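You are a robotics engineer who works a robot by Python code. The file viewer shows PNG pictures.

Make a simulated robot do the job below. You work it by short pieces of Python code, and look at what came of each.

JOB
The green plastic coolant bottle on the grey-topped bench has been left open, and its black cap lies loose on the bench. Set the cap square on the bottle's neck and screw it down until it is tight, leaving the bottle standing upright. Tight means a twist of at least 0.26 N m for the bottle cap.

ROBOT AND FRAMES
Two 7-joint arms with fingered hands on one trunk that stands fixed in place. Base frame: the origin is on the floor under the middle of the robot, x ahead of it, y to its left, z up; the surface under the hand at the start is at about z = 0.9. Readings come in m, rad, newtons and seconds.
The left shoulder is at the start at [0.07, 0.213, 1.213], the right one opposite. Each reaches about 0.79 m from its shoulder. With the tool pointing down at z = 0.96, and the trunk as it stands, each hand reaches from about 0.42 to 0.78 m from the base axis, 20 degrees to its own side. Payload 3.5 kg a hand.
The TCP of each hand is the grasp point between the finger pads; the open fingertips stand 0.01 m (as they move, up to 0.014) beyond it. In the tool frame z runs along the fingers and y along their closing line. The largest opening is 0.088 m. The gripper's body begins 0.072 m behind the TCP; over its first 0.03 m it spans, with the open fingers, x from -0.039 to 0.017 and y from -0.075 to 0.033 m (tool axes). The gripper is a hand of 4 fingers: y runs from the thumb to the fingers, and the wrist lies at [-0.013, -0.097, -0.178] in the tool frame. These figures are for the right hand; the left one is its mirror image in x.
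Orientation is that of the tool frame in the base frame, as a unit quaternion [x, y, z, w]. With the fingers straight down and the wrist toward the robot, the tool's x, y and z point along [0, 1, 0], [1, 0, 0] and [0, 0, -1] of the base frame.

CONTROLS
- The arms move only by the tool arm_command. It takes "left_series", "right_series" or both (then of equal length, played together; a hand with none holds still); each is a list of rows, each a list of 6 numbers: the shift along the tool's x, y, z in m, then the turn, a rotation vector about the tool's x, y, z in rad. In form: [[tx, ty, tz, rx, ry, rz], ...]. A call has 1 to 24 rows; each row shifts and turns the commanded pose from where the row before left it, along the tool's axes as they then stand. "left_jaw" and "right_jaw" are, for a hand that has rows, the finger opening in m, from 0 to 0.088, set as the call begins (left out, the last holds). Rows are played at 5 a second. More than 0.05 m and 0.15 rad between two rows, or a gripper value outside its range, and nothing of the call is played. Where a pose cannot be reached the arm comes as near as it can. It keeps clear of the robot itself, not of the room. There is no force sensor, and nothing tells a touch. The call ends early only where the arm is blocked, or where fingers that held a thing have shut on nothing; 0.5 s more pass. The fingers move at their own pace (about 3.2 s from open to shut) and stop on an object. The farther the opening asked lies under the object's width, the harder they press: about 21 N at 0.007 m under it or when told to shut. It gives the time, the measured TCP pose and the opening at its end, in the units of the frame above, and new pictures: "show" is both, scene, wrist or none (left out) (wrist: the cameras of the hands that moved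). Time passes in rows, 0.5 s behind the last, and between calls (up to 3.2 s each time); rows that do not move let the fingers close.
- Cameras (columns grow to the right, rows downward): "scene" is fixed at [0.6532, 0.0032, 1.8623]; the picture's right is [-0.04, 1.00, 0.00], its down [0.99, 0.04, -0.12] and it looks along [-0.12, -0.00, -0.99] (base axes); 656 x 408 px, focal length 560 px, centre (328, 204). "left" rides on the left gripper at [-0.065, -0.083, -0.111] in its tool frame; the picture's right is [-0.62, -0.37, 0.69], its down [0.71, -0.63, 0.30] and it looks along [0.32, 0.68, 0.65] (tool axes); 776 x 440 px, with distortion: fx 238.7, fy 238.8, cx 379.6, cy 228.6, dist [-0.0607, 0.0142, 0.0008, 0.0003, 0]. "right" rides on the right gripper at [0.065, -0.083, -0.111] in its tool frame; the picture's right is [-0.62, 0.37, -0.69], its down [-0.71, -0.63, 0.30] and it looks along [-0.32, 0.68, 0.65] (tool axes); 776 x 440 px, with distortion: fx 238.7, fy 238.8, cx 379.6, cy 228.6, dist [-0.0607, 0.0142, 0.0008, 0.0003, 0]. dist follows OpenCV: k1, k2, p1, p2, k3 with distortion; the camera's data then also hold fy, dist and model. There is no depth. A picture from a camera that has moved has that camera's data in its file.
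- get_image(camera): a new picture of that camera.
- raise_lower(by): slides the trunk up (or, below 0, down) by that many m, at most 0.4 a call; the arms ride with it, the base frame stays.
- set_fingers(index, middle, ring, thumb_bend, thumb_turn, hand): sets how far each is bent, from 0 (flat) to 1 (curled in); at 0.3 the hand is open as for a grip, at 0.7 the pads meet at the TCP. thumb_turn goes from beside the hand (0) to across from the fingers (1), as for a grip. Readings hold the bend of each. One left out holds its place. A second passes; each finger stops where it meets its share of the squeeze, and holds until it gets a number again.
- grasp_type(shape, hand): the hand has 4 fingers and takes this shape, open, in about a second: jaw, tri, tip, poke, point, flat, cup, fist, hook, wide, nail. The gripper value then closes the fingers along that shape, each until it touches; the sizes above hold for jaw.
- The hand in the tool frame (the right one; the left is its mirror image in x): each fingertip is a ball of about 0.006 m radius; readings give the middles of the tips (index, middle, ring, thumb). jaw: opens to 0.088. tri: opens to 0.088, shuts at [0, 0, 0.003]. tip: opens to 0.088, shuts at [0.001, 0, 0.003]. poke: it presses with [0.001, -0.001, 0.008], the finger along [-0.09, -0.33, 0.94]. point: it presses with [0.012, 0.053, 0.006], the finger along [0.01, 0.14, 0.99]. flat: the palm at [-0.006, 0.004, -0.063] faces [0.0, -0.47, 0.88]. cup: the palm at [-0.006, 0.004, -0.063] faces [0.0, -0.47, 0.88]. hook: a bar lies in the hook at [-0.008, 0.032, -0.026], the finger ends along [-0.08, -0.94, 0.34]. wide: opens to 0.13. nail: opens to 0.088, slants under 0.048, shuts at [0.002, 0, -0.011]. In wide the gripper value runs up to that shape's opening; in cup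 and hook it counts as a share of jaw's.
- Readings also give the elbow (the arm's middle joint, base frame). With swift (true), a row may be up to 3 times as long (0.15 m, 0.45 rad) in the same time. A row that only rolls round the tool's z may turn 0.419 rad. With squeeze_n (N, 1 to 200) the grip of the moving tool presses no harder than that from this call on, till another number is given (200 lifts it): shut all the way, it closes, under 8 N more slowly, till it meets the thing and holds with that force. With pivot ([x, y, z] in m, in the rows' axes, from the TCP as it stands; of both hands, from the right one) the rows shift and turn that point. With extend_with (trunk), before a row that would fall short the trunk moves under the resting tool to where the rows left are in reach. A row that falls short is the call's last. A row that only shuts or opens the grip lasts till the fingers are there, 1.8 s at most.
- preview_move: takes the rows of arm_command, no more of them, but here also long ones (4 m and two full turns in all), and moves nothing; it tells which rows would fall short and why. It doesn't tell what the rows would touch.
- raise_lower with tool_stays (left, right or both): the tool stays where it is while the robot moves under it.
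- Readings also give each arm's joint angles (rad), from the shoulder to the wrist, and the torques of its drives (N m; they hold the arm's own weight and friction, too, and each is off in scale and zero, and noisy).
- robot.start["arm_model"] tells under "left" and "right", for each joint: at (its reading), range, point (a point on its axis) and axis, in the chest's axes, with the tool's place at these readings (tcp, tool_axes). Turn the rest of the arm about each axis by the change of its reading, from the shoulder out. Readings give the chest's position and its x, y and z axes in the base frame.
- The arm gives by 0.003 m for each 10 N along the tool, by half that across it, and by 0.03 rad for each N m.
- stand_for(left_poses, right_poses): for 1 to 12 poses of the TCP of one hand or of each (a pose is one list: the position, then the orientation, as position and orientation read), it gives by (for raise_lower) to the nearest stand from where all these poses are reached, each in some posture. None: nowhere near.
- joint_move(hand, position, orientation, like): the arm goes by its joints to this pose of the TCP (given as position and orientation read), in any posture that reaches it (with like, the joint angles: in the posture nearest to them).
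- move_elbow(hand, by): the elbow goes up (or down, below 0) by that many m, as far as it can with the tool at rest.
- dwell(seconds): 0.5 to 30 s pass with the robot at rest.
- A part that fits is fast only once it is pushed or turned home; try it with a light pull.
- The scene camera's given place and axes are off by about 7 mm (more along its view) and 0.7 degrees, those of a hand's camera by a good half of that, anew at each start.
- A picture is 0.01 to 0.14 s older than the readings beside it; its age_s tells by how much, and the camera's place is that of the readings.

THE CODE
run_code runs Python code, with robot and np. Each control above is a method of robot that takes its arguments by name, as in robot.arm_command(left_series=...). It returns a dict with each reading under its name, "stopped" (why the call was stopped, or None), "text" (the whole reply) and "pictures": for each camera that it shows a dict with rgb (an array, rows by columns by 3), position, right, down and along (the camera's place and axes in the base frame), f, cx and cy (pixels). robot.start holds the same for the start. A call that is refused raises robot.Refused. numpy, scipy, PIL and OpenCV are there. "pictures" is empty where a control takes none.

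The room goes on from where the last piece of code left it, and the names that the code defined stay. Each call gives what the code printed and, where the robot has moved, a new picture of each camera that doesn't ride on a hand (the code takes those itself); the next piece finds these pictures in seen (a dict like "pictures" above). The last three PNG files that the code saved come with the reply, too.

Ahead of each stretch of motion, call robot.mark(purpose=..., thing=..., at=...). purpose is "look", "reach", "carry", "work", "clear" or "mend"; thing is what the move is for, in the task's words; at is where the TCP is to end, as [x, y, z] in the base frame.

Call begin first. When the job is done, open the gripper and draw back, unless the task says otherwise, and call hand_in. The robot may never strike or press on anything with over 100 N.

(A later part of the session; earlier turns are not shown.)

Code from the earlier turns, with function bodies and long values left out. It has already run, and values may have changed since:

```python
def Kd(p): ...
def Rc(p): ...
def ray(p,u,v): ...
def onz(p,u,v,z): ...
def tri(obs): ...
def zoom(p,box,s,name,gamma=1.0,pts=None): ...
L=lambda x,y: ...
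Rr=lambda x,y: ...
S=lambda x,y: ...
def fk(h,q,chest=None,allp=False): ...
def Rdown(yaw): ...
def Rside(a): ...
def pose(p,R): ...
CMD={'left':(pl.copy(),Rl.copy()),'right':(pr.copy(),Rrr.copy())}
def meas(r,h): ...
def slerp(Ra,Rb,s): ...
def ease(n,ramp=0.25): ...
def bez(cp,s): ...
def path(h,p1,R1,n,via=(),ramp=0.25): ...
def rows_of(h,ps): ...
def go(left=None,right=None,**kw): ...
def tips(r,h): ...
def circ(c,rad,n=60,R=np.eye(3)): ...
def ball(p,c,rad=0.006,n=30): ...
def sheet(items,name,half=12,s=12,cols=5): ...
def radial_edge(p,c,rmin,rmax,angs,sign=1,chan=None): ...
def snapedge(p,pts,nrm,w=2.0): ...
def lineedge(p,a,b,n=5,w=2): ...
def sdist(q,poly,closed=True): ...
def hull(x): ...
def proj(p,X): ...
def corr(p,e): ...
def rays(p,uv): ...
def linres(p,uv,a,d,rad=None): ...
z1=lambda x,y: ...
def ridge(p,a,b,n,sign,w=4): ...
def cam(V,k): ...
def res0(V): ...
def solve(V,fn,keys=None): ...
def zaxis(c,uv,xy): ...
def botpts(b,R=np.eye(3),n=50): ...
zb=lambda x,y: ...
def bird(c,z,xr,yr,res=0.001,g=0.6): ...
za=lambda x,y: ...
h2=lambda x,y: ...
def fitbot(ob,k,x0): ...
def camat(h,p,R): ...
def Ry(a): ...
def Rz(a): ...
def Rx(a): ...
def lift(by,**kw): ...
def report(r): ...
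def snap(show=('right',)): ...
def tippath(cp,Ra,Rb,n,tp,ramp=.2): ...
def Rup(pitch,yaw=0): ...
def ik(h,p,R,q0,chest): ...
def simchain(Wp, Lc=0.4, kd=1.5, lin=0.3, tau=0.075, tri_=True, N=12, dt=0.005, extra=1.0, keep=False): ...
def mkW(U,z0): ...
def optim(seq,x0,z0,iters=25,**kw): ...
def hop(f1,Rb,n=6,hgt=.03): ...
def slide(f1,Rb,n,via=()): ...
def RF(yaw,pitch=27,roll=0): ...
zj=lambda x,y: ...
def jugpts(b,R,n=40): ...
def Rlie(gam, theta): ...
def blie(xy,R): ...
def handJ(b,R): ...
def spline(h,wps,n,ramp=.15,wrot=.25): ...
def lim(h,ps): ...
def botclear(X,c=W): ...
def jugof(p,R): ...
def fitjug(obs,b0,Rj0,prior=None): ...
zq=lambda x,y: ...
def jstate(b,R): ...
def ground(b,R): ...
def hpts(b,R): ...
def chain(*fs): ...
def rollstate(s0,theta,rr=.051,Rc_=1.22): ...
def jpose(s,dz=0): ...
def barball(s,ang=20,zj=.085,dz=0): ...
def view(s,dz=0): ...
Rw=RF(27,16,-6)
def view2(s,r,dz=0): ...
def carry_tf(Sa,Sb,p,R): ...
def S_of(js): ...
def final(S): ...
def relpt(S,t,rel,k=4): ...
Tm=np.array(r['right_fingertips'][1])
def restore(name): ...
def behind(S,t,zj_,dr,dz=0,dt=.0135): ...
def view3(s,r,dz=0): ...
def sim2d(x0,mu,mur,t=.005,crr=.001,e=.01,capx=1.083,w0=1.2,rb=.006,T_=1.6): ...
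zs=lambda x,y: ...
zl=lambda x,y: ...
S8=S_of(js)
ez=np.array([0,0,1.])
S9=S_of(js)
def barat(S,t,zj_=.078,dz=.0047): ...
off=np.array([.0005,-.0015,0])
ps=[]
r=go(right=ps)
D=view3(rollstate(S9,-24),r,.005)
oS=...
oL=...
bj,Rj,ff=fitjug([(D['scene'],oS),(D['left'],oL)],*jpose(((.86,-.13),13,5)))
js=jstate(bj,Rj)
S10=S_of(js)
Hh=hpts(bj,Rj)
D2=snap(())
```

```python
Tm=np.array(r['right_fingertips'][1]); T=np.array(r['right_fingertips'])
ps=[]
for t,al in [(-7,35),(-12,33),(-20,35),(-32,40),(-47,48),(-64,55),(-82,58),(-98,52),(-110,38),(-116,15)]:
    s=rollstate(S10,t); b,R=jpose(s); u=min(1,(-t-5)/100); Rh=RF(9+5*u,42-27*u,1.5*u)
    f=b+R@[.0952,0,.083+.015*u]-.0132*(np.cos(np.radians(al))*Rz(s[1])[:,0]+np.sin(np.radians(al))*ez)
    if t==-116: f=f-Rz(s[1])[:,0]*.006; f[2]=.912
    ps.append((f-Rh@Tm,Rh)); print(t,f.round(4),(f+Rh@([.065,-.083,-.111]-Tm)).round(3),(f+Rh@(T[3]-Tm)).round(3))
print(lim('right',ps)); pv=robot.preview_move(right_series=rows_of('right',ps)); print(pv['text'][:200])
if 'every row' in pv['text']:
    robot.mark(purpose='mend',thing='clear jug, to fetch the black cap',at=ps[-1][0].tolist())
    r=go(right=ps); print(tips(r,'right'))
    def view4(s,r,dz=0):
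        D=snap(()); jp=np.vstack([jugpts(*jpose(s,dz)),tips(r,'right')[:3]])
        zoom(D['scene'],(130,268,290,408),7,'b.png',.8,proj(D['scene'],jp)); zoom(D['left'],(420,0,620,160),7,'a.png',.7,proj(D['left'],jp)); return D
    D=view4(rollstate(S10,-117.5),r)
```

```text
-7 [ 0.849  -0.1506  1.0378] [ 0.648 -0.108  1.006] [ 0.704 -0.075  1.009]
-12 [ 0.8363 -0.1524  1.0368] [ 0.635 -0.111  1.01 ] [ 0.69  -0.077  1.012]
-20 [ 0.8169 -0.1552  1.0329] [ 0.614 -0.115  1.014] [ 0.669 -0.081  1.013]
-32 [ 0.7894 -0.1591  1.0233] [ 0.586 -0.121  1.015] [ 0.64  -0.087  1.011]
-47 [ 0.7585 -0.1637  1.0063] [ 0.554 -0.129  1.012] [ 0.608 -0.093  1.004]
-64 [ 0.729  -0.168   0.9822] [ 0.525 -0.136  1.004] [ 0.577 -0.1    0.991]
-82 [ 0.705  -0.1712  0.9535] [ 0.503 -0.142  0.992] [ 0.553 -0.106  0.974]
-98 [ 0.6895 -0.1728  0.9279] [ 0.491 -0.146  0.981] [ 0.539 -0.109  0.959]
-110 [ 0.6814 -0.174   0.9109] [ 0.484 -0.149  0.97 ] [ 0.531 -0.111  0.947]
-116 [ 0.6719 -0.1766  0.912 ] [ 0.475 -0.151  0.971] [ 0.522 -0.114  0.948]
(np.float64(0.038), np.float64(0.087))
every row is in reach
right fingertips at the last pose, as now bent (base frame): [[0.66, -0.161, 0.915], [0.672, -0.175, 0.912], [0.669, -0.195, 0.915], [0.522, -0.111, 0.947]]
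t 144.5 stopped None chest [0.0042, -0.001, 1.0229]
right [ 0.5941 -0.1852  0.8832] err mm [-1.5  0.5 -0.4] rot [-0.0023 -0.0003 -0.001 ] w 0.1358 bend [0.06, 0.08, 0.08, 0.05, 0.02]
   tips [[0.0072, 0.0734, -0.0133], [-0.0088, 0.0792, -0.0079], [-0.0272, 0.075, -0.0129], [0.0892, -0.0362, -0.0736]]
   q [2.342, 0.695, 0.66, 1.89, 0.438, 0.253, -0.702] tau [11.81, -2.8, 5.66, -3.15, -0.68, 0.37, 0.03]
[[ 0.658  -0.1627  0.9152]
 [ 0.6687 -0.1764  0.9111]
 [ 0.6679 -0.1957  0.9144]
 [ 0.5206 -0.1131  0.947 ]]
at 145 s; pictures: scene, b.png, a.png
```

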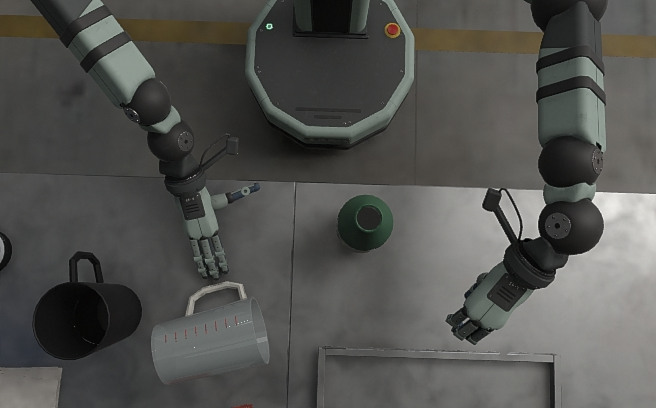

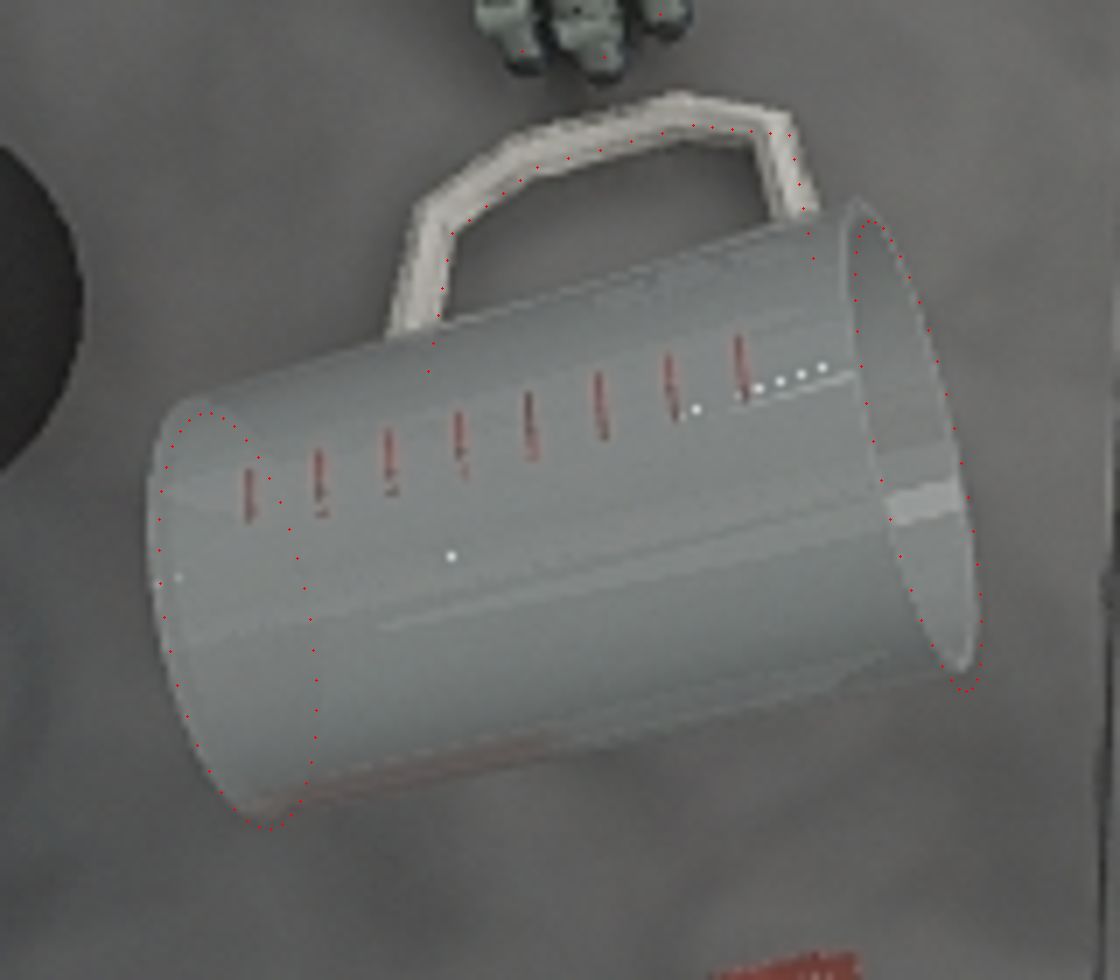

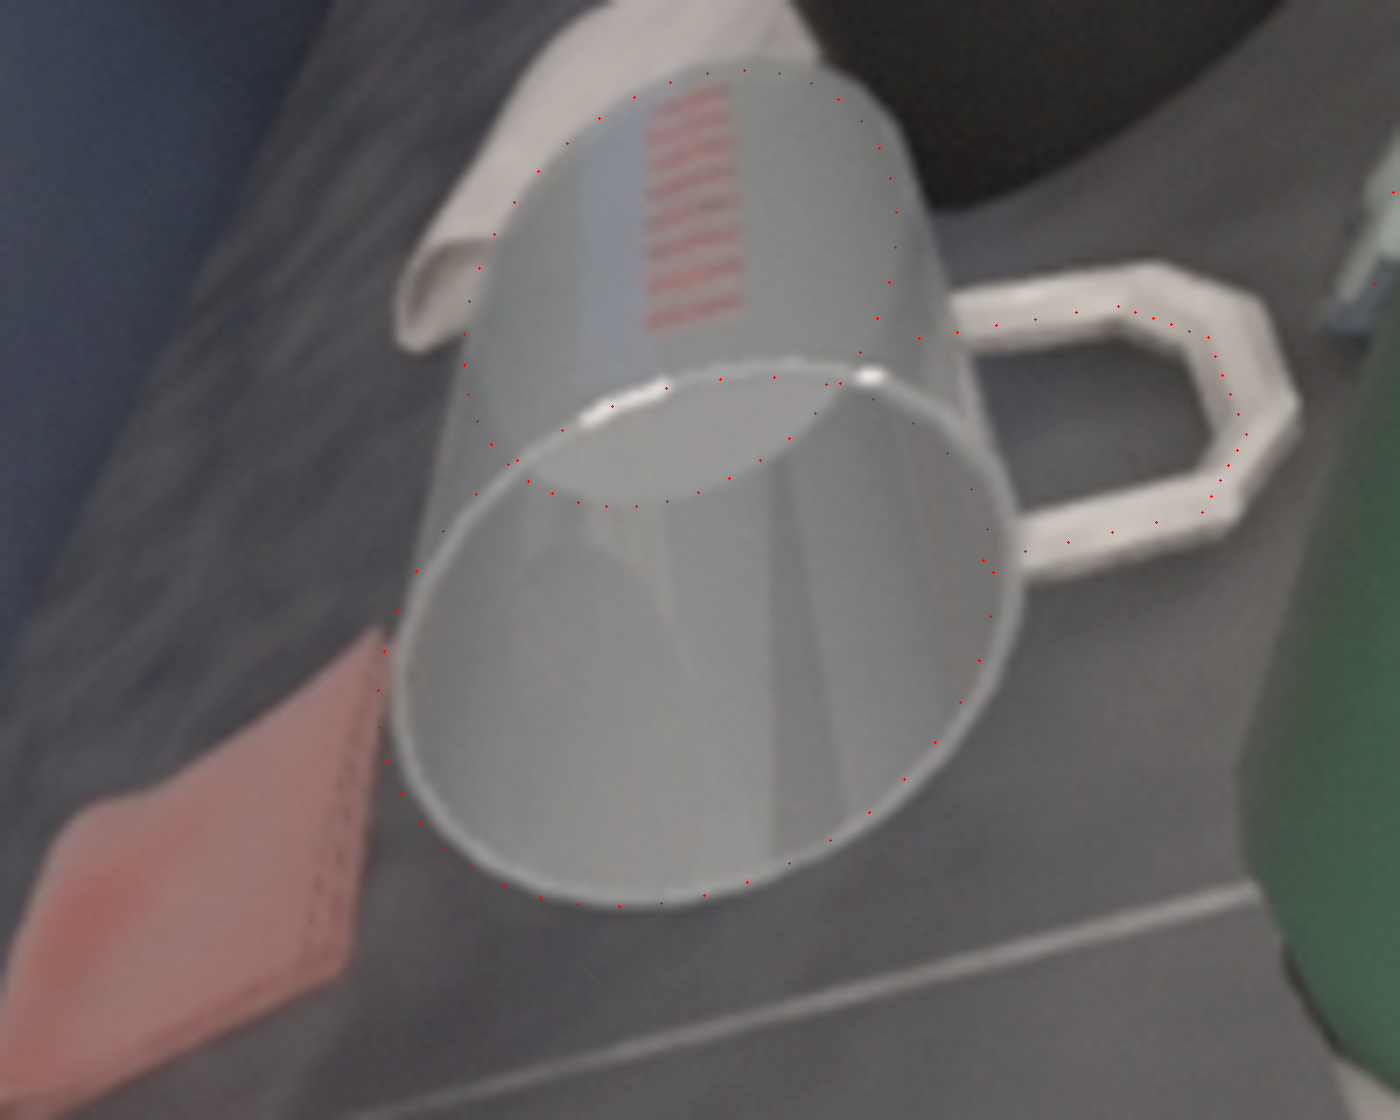

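```python
zs=lambda x,y:(130+x/7,268+y/7); zl=lambda x,y:(420+x/7,y/7)
oS=dict(top=[zs(*q) for q in [(858,202),(846,280),(868,450),(915,610),(960,670),(975,570),(935,360)]],bot=[zs(*q) for q in [(190,400),(153,460),(150,560),(185,720),(240,808)]],h={1:zs(772,128),2:zs(680,117),3:zs(522,160),4:zs(436,218)})
oL=dict(top=[zl(*q) for q in [(400,680),(460,520),(625,402),(790,365),(870,376),(980,460),(1015,580),(930,770),(780,875),(620,898),(470,845)]],h={1:zl(1215,502),2:zl(1262,410),3:zl(1225,322),4:zl(1140,290)})
bj,Rj,ff=fitjug([(D['scene'],oS),(D['left'],oL)],*jpose(rollstate(S10,-117.5)),ground);js=jstate(bj,Rj);print(js,np.abs(ff).max())
S11=S_of(js)
print([onz(D['left'],*zl(*q),.903) for q in [(378,628),(345,972),(75,815)]],onz(D['scene'],*zs(856,953),.904))
for g,y in ((9,-.152),(11,-.163),(13,-.174),(15,-.185)):
    Sx=((.823,y),g,-117.5); print(g,final(Sx),rollstate(Sx,-63))
zoom(D['left'],(390,60,510,180),10,'a.png',.7)
```

```text
{'loop': array([ 0.7693, -0.1546,  0.9511]), 'gam': np.float64(15.7), 'tilt': np.float64(2.2), 'theta': np.float64(-117.4), 'low': np.float64(0.8999)} 1.3191692727151403
[array([ 0.9212, -0.2583,  0.903 ]), array([ 0.8743, -0.1009,  0.903 ]), array([ 1.0587, -0.2461,  0.903 ])] [ 0.8773 -0.1059  0.904 ]
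9 (np.float64(0.9269074082814662), ((np.float64(1.027625851302055), np.float64(-0.13703722905354437)), np.float64(-0.6356557377049192), 113), array([ 1.0879, -0.1366,  0.9259])) ((np.float64(0.8710555705986877), np.float64(-0.14536519470960227)), np.float64(6.7217213114754095), -63)
11 (np.float64(0.9264281192595377), ((np.float64(1.0269790055869412), np.float64(-0.1409050047465619)), np.float64(1.3643442622950808), 113), array([ 1.0872, -0.1384,  0.9259])) ((np.float64(0.870794745078143), np.float64(-0.15469212122607306)), np.float64(8.72172131147541), -63)
13 (np.float64(0.9258228190061718), ((np.float64(1.0260836428740767), np.float64(-0.14479969978782262)), np.float64(3.3643442622950808), 113), array([ 1.0862, -0.1402,  0.9259])) ((np.float64(0.8704756890229368), np.float64(-0.1640291696130992)), np.float64(10.72172131147541), -63)
15 (np.float64(0.925092244986488), ((np.float64(1.0249408540250073), np.float64(-0.14872997089693044)), np.float64(5.364344262295081), 113), array([ 1.0849, -0.142 ,  0.9259])) ((np.float64(0.8700987911537253), np.float64(-0.17337836592106315)), np.float64(12.72172131147541), -63)
at 145 s; pictures: a.png
```

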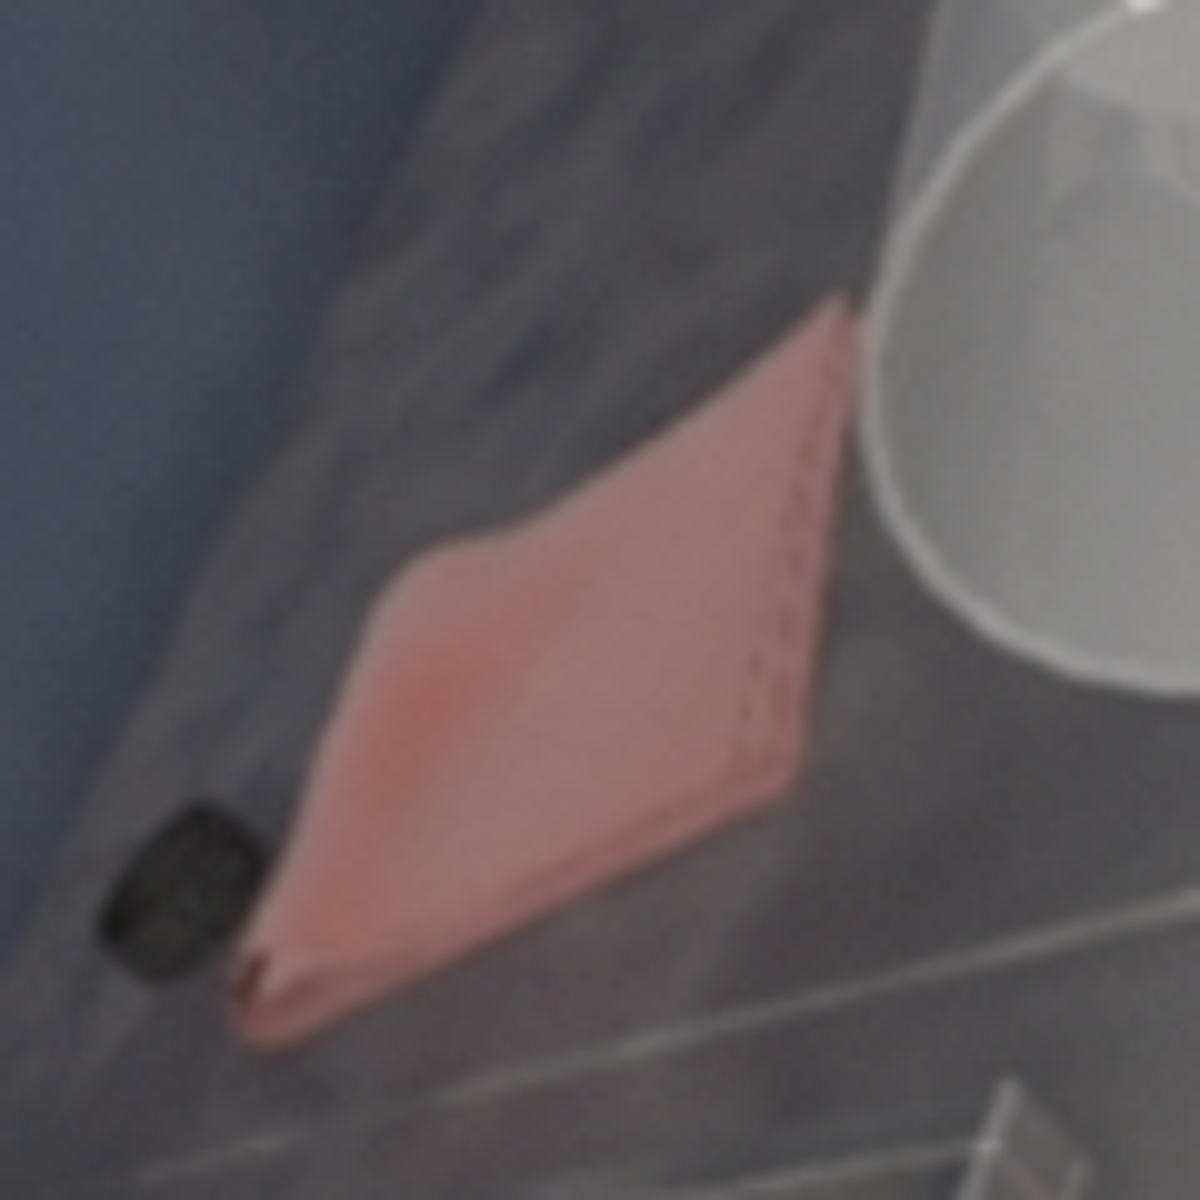

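```python
T=np.array(r['right_fingertips']); Tm=T[1].copy()
St=((.8125,-.1715),13.5,-117.4)
def ringpose(S,Rh):
    c=hpts(*jpose(S))[1]; q=c+Rz(S[1])@[-.0140,-.003,0]; q[2]=.9165; return q+Rh@(Tm-T[2])
Rh=RF(-5,15,6); print((T[:3]-Tm)@Rh.T)
fa=ringpose(S11,Rh); fb=ringpose(St,Rh); d_=(fb-fa)/np.linalg.norm(fb-fa); print(fa,fb,d_)
ps=chain(lambda:slide(fa-d_*.006,Rh,6,via=[fa-d_*.035+[-.008,-.015,0],fa-d_*.025]),lambda:slide(fb,Rh,7))
for p,R in ps: print(np.round(p+T@R.T,3).tolist(),np.round(p+R@[.065,-.083,-.111],3))
print(hpts(*jpose(S11)),lim('right',ps))
```

```text
[[-0.0056  0.0161  0.0054]
 [ 0.      0.      0.    ]
 [-0.007  -0.0182  0.0018]]
[ 0.6772 -0.1211  0.9147] [ 0.721  -0.1342  0.9147] [ 0.9581 -0.2863  0.    ]
[[0.656, -0.157, 0.916], [0.666, -0.171, 0.912], [0.665, -0.19, 0.915], [0.52, -0.104, 0.949]] [ 0.472 -0.14   0.972]
[[0.649, -0.142, 0.917], [0.658, -0.157, 0.913], [0.656, -0.176, 0.916], [0.517, -0.081, 0.951]] [ 0.466 -0.114  0.973]
[[0.644, -0.127, 0.918], [0.652, -0.142, 0.914], [0.648, -0.161, 0.916], [0.516, -0.057, 0.953]] [ 0.463 -0.087  0.975]
[[0.644, -0.11, 0.919], [0.651, -0.126, 0.914], [0.646, -0.144, 0.917], [0.522, -0.032, 0.955]] [ 0.467 -0.059  0.977]
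[[0.659, -0.102, 0.92], [0.665, -0.118, 0.915], [0.658, -0.136, 0.917], [0.542, -0.017, 0.958]] [ 0.486 -0.04   0.979]
[[0.666, -0.103, 0.92], [0.671, -0.119, 0.915], [0.664, -0.137, 0.916], [0.552, -0.015, 0.958]] [ 0.495 -0.036  0.98 ]
[[0.669, -0.104, 0.92], [0.675, -0.12, 0.915], [0.668, -0.138, 0.916], [0.555, -0.015, 0.958]] [ 0.498 -0.037  0.98 ]
[[0.678, -0.107, 0.92], [0.683, -0.123, 0.915], [0.676, -0.141, 0.916], [0.563, -0.018, 0.958]] [ 0.506 -0.04   0.98 ]
[[0.686, -0.109, 0.92], [0.692, -0.125, 0.915], [0.685, -0.144, 0.916], [0.572, -0.021, 0.958]] [ 0.515 -0.042  0.98 ]
[[0.695, -0.112, 0.92], [0.701, -0.128, 0.915], [0.694, -0.146, 0.916], [0.581, -0.023, 0.958]] [ 0.524 -0.045  0.98 ]
[[0.704, -0.115, 0.92], [0.709, -0.131, 0.915], [0.702, -0.149, 0.916], [0.589, -0.026, 0.958]] [ 0.532 -0.048  0.98 ]
[[0.712, -0.117, 0.92], [0.718, -0.133, 0.915], [0.711, -0.151, 0.916], [0.598, -0.028, 0.958]] [ 0.541 -0.05   0.98 ]
[[0.715, -0.118, 0.92], [0.721, -0.134, 0.915], [0.714, -0.152, 0.916], [0.601, -0.029, 0.958]] [ 0.544 -0.051  0.98 ]
[[ 0.7107 -0.1233  0.9286]
 [ 0.6829 -0.1325  0.9133]
 [ 0.6813 -0.1566  0.9082]
 [ 0.6927 -0.1939  0.907 ]
 [ 0.709  -0.2124  0.9116]
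 [ 0.7404 -0.2126  0.9269]] (np.float64(0.022), np.float64(0.07))
at 145 s; pictures: none, as the robot has not moved
```

```python
fm=fa+(fb-fa)*.62
ps=chain(lambda:slide(fa-d_*.006,Rh,5,via=[fa-d_*.035+[-.008,-.015,0],fa-d_*.025]),lambda:slide(fm,Rh,5))
robot.mark(purpose='mend',thing='clear jug, to fetch the black cap',at=(fb-Rh@Tm).tolist())
r=go(right=ps); print(tips(r,'right'))
def Smix(a,b,u): return (tuple(np.array(a[0])*(1-u)+np.array(b[0])*u),a[1]*(1-u)+b[1]*u,a[2]*(1-u)+b[2]*u)
D=view4(Smix(S11,St,.62),r)
```

```text
t 146.9 stopped None chest [0.0045, 0.0001, 1.0233]
right [ 0.631  -0.1094  0.888 ] err mm [-0.2  1.6  0.4] rot [-0.0018 -0.0007 -0.0006] w 0.1358 bend [0.06, 0.08, 0.08, 0.05, 0.02]
   tips [[0.0072, 0.0734, -0.0133], [-0.0088, 0.0792, -0.0079], [-0.0263, 0.0732, -0.0118], [0.0892, -0.0362, -0.0736]]
   q [2.234, 0.311, 0.808, 1.689, 0.757, 0.33, -0.099] tau [13.38, 0.91, 4.74, -3.35, -0.19, 0.72, 0.07]
[[ 0.6985 -0.1114  0.9205]
 [ 0.7041 -0.1275  0.9151]
 [ 0.6958 -0.1445  0.9155]
 [ 0.5844 -0.0226  0.9585]]
at 147 s; pictures: scene, b.png, a.png
```

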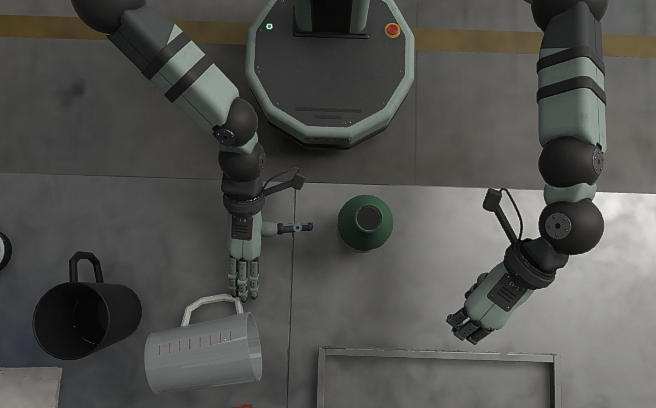

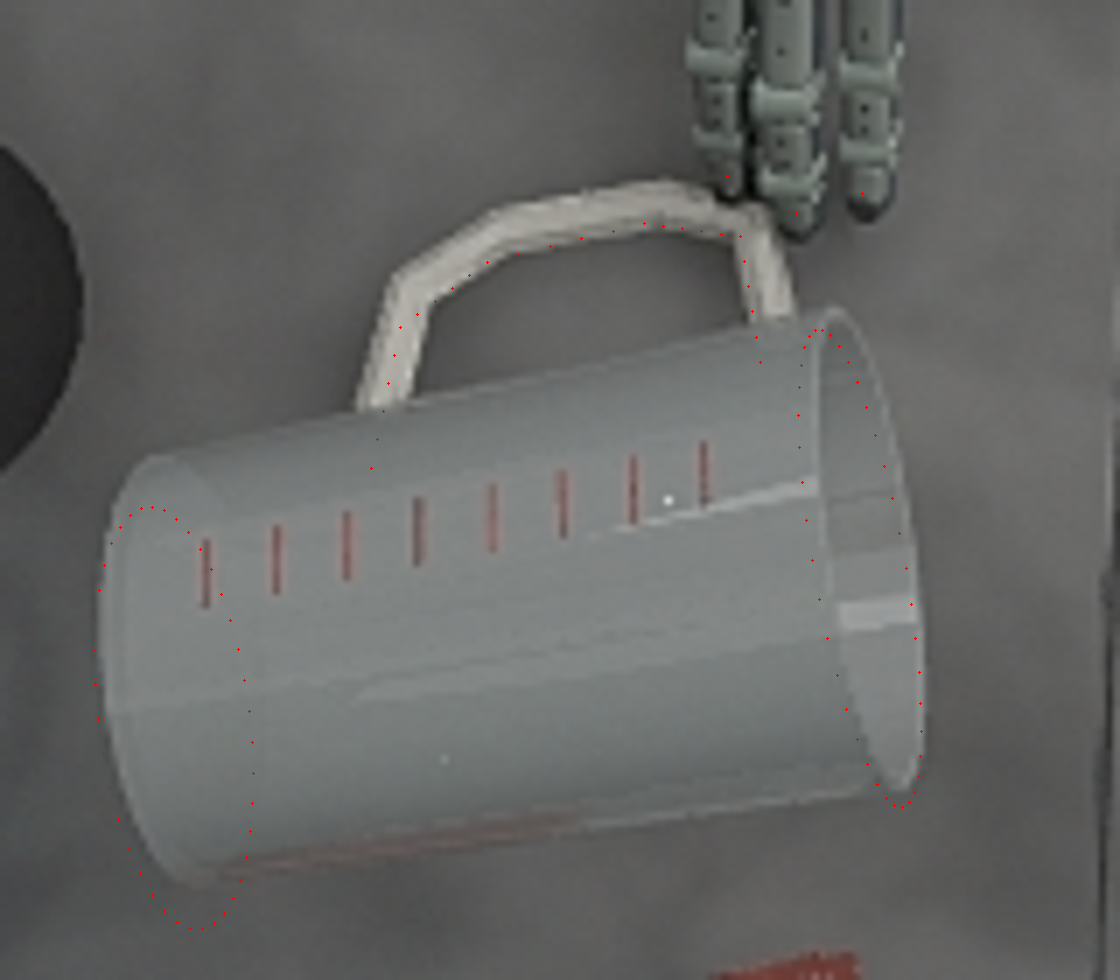

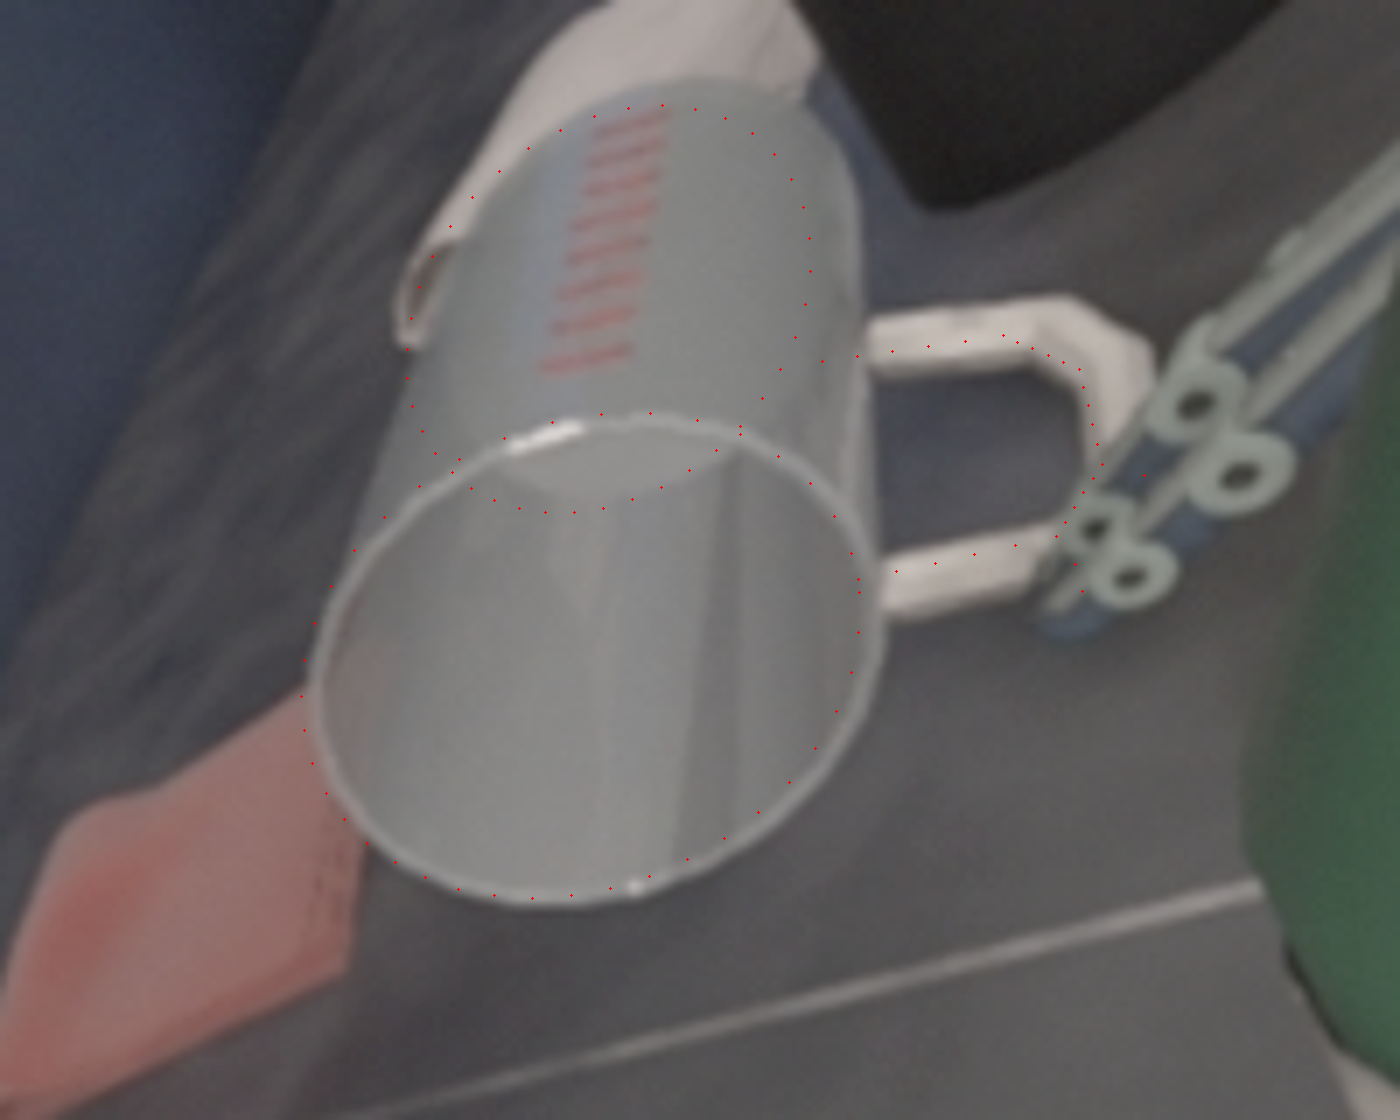

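```python
oS=dict(top=[zs(*q) for q in [(833,310),(815,400),(830,580),(865,735),(900,788),(924,690),(897,470)]],bot=[zs(*q) for q in [(158,456),(113,510),(99,620),(122,780),(180,878)]],h={2:zs(662,203),3:zs(502,234),4:zs(410,288)})
oL=dict(top=[zl(*q) for q in [(317,700),(370,555),(545,437),(670,422),(800,472),(878,600),(820,765),(635,886),(520,898),(380,840)]],h={3:zl(1118,362),4:zl(1048,325)})
bj,Rj,ff=fitjug([(D['scene'],oS),(D['left'],oL)],*jpose(Smix(S11,St,.5)),ground);js=jstate(bj,Rj);print(js,np.abs(ff).max())
S12=S_of(js); S12=(S12[0],S12[1],-117.4)
dist=(.8125-S12[0][0])/np.cos(np.radians(S12[1])); Sx=(tuple(np.array(S12[0])+Rz(S12[1])[:2,0]*dist),S12[1],-117.4); print(dist,Sx,final(Sx))
Tm=np.array(r['right_fingertips'][1]); off=np.array([0,-.0015,0])
fa=relpt(S12,-117.4,(-.018,-.003,0))+off; fa[2]=.9085
fb=relpt(Sx,-117.4,(-.0105,-.003,0))+off; fb[2]=.908
f0=CMD['right'][0]+CMD['right'][1]@Tm
ps=chain(lambda:slide(fa,Rw,8,via=[f0+[-.03,.005,.02],f0+[-.03,-.05,.035],fa+[-.025,-.006,.012]]),lambda:slide(fb,Rw,5))
hp=jugpts(*jpose(S12))[80:]
for p,R in ps: print(np.round(p+R@Tm,4),[round(np.linalg.norm(hp-(p+R@t),axis=1).min(),4) for t in T[:3]])
print(lim('right',ps))
```

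```text
{'loop': array([ 0.7898, -0.1639,  0.9512]), 'gam': np.float64(11.6), 'tilt': np.float64(2.2), 'theta': np.float64(-117.3), 'low': np.float64(0.9)} 1.0547809392269514
0.023173309053372445 ((np.float64(0.8125), np.float64(-0.1592403591894749)), np.float64(11.6), -117.4) (np.float64(0.9156712432587315), ((np.float64(1.0161471746927808), np.float64(-0.13501363404068092)), np.float64(1.968524590163934), 113), array([ 1.0764, -0.1319,  0.9259]))
[ 0.6991 -0.129   0.9184] [np.float64(0.0277), np.float64(0.0104), np.float64(0.0146)]
[ 0.6865 -0.1383  0.9288] [np.float64(0.0354), np.float64(0.0244), np.float64(0.0306)]
[ 0.681  -0.1573  0.934 ] [np.float64(0.0414), np.float64(0.033), np.float64(0.0401)]
[ 0.6806 -0.1779  0.9339] [np.float64(0.0431), np.float64(0.0362), np.float64(0.0432)]
[ 0.6837 -0.1979  0.9298] [np.float64(0.0425), np.float64(0.0347), np.float64(0.0427)]
[ 0.6906 -0.2156  0.922 ] [np.float64(0.0372), np.float64(0.0304), np.float64(0.0405)]
[ 0.7029 -0.2256  0.9117] [np.float64(0.0275), np.float64(0.0232), np.float64(0.0338)]
[ 0.7085 -0.2253  0.9085] [np.float64(0.0227), np.float64(0.0186), np.float64(0.0299)]
[ 0.7123 -0.2246  0.9084] [np.float64(0.0192), np.float64(0.0154), np.float64(0.0277)]
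[ 0.7198 -0.223   0.9083] [np.float64(0.0123), np.float64(0.0088), np.float64(0.0244)]
[ 0.7273 -0.2215  0.9082] [np.float64(0.0057), np.float64(0.0057), np.float64(0.0222)]
[ 0.7348 -0.2199  0.9081] [np.float64(0.0017), np.float64(0.0076), np.float64(0.0205)]
[ 0.7385 -0.2192  0.908 ] [np.float64(0.0055), np.float64(0.0096), np.float64(0.0202)]
(np.float64(0.028), np.float64(0.092))
at 147 s; pictures: none, as the robot has not moved
```

```python
ps=chain(lambda:slide(fa,Rw,8,via=[f0+[-.03,.015,.02],f0+[-.03,-.05,.035],fa+[-.025,-.006,.012]]),lambda:slide(fb,Rw,5))
r=go(right=ps); print(tips(r,'right'))
D=view4(Sx,r)
```

```text
t 149.8 stopped None chest [0.0035, -0.0002, 1.0232]
right [ 0.6692 -0.2475  0.8761] err mm [-0.9  0.2 -1.7] rot [-0.001   0.      0.0007] w 0.1358 bend [0.06, 0.08, 0.08, 0.05, 0.02]
   tips [[0.0072, 0.0734, -0.0133], [-0.0088, 0.0792, -0.0079], [-0.0262, 0.0748, -0.0129], [0.0892, -0.0362, -0.0736]]
   q [2.19, 0.677, 0.585, 1.457, 0.175, -0.103, -1.117] tau [13.96, -2.46, 5.82, -2.99, -1.06, 0.46, 0.01]
[[ 0.724  -0.2076  0.9081]
 [ 0.7377 -0.2189  0.9063]
 [ 0.7404 -0.2365  0.9117]
 [ 0.5769 -0.1878  0.9272]]
at 150 s; pictures: scene, b.png, a.png
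```

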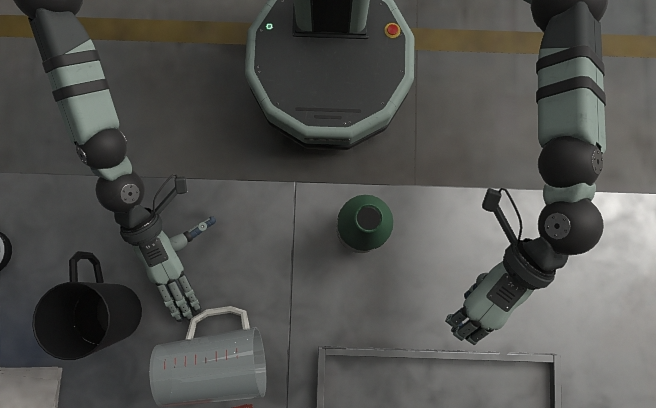

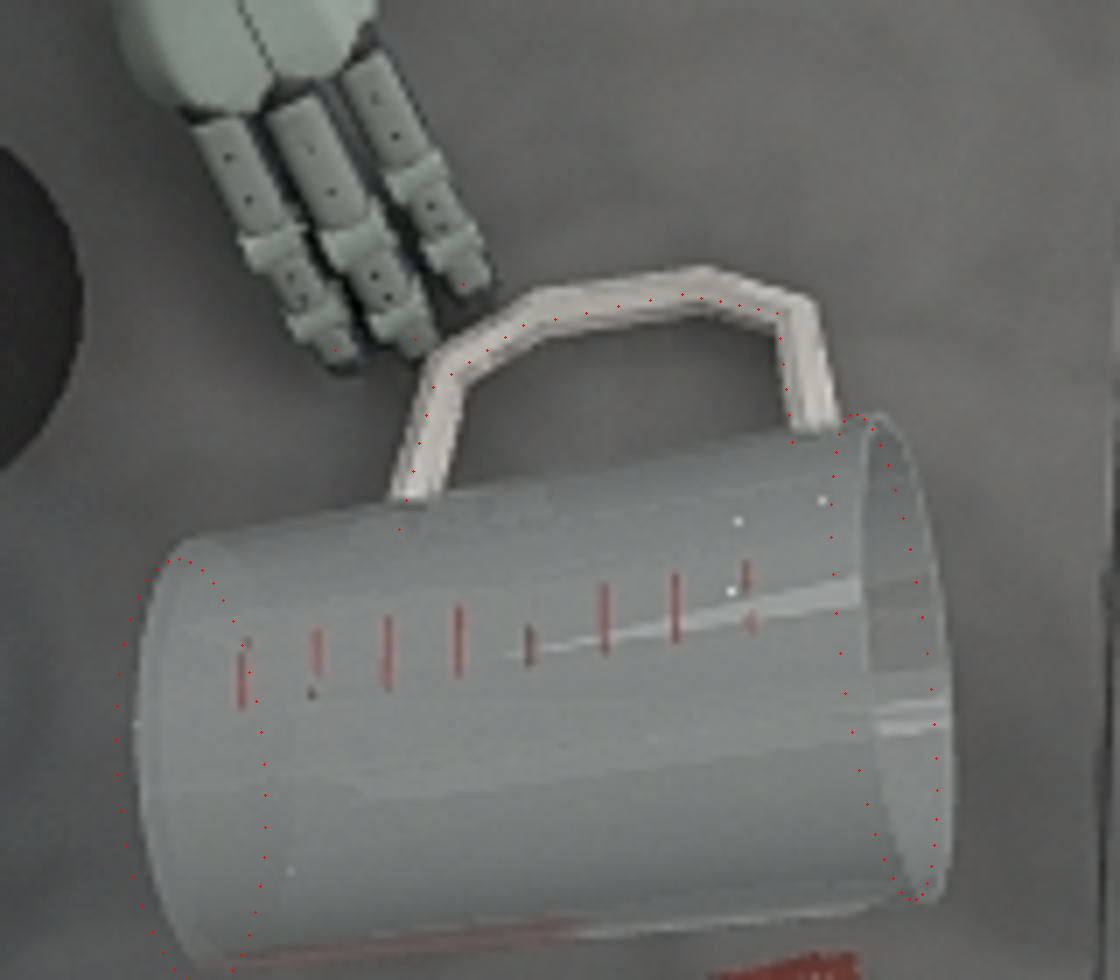

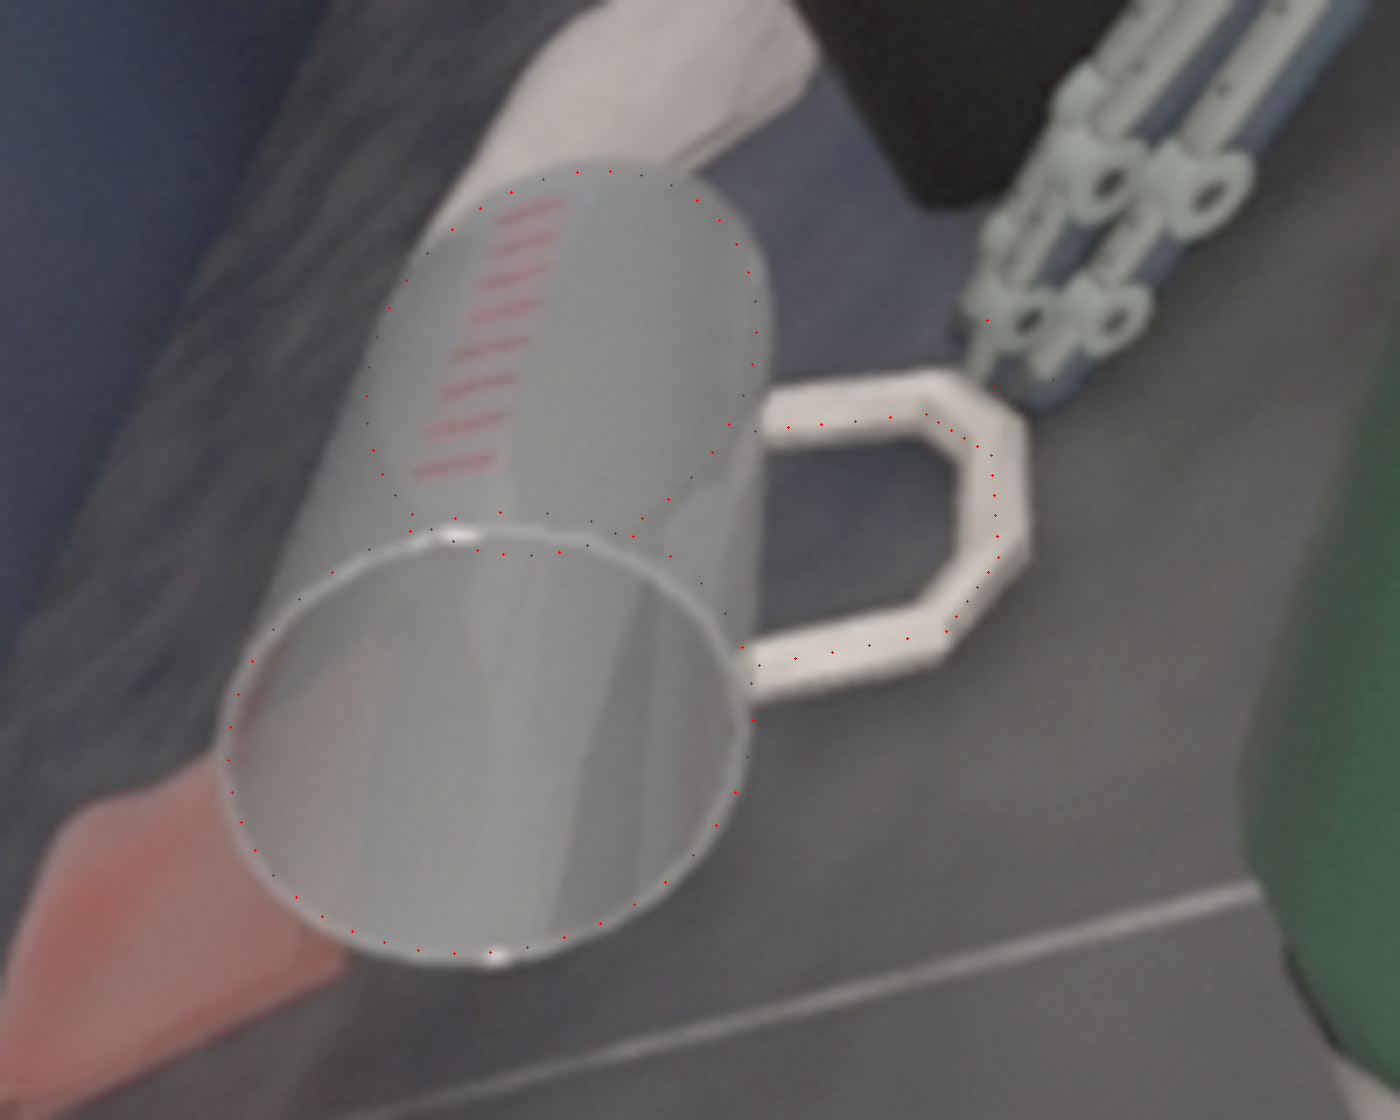

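```python
oS=dict(top=[zs(*q) for q in [(877,414),(860,500),(868,680),(897,840),(930,903),(954,790),(932,570)]],bot=[zs(*q) for q in [(195,540),(152,600),(134,720),(152,870),(200,962)]],h={1:zs(793,313),2:zs(703,290),3:zs(543,312),4:zs(448,367)})
oL=dict(top=[zl(*q) for q in [(222,765),(280,625),(458,535),(570,535),(680,590),(745,710),(680,860),(497,957),(390,955),(270,885)]],h={1:zl(930,632),2:zl(993,542),3:zl(993,440),4:zl(938,397)})
bj,Rj,ff=fitjug([(D['scene'],oS),(D['left'],oL)],*jpose(Sx),ground);js=jstate(bj,Rj);print(js,np.abs(ff).max())
S13=S_of(js); print(final(S13)); print('rel',Rz(-S13[1])@(tips(r,'right')[1]-hpts(bj,Rj)[4]))
```

```text
{'loop': array([ 0.8113, -0.1552,  0.9517]), 'gam': np.float64(10.1), 'tilt': np.float64(2.4), 'theta': np.float64(-113.8), 'low': np.float64(0.9007)} 1.7013504993102202
(np.float64(0.9116769839010956), ((np.float64(1.0122961752249167), np.float64(-0.13634357426386362)), np.float64(0.6190163934426227), 113), array([ 1.0726, -0.1346,  0.9259]))
rel [-0.0077 -0.0102 -0.0102]
at 150 s; pictures: none, as the robot has not moved
```

```python
print(np.round(ff,1))
for i in (1,2,3,4):
    X,e=tri([(D['scene'],*oS['h'][i]),(D['left'],*oL['h'][i])]); print(i,X,np.round(e,4),hpts(bj,Rj)[i])
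jp=np.vstack([jugpts(bj,Rj),tips(r,'right')[:3]])
zoom(D['scene'],(145,290,275,408),9,'b.png',.8,proj(D['scene'],jp)); zoom(D['left'],(445,10,595,150),8,'a.png',.7,proj(D['left'],jp)); zoom(D['right'],(330,20,560,250),5,'c.png',.7,proj(D['right'],jp))
```

```text
[ 0.2 -0.6 -0.7 -0.6  0.   0.5 -0.1  0.4 -0.   0.2 -0.1 -0.4  0.4 -0.7
 -0.1 -0.6 -0.1 -0.3  0.2  0.2 -0.1 -0.  -0.1  0.4  0.2  0.2 -1.7 -0.9
 -0.2 -0.3  1.  -0.3  0.6  0.4  0.4  0.1 -0.2  0.3  0.3  0.4]
1 [ 0.7278 -0.1265  0.9179] [0.0003 0.0003] [ 0.7251 -0.1254  0.9183]
2 [ 0.7223 -0.149   0.916 ] [0.0007 0.0007] [ 0.721  -0.1493  0.9137]
3 [ 0.7295 -0.187   0.9137] [0.0001 0.0001] [ 0.7288 -0.1876  0.9125]
4 [ 0.743  -0.2082  0.9165] [0. 0.] [ 0.7435 -0.2075  0.9164]
at 150 s; pictures: b.png, a.png, c.png
```

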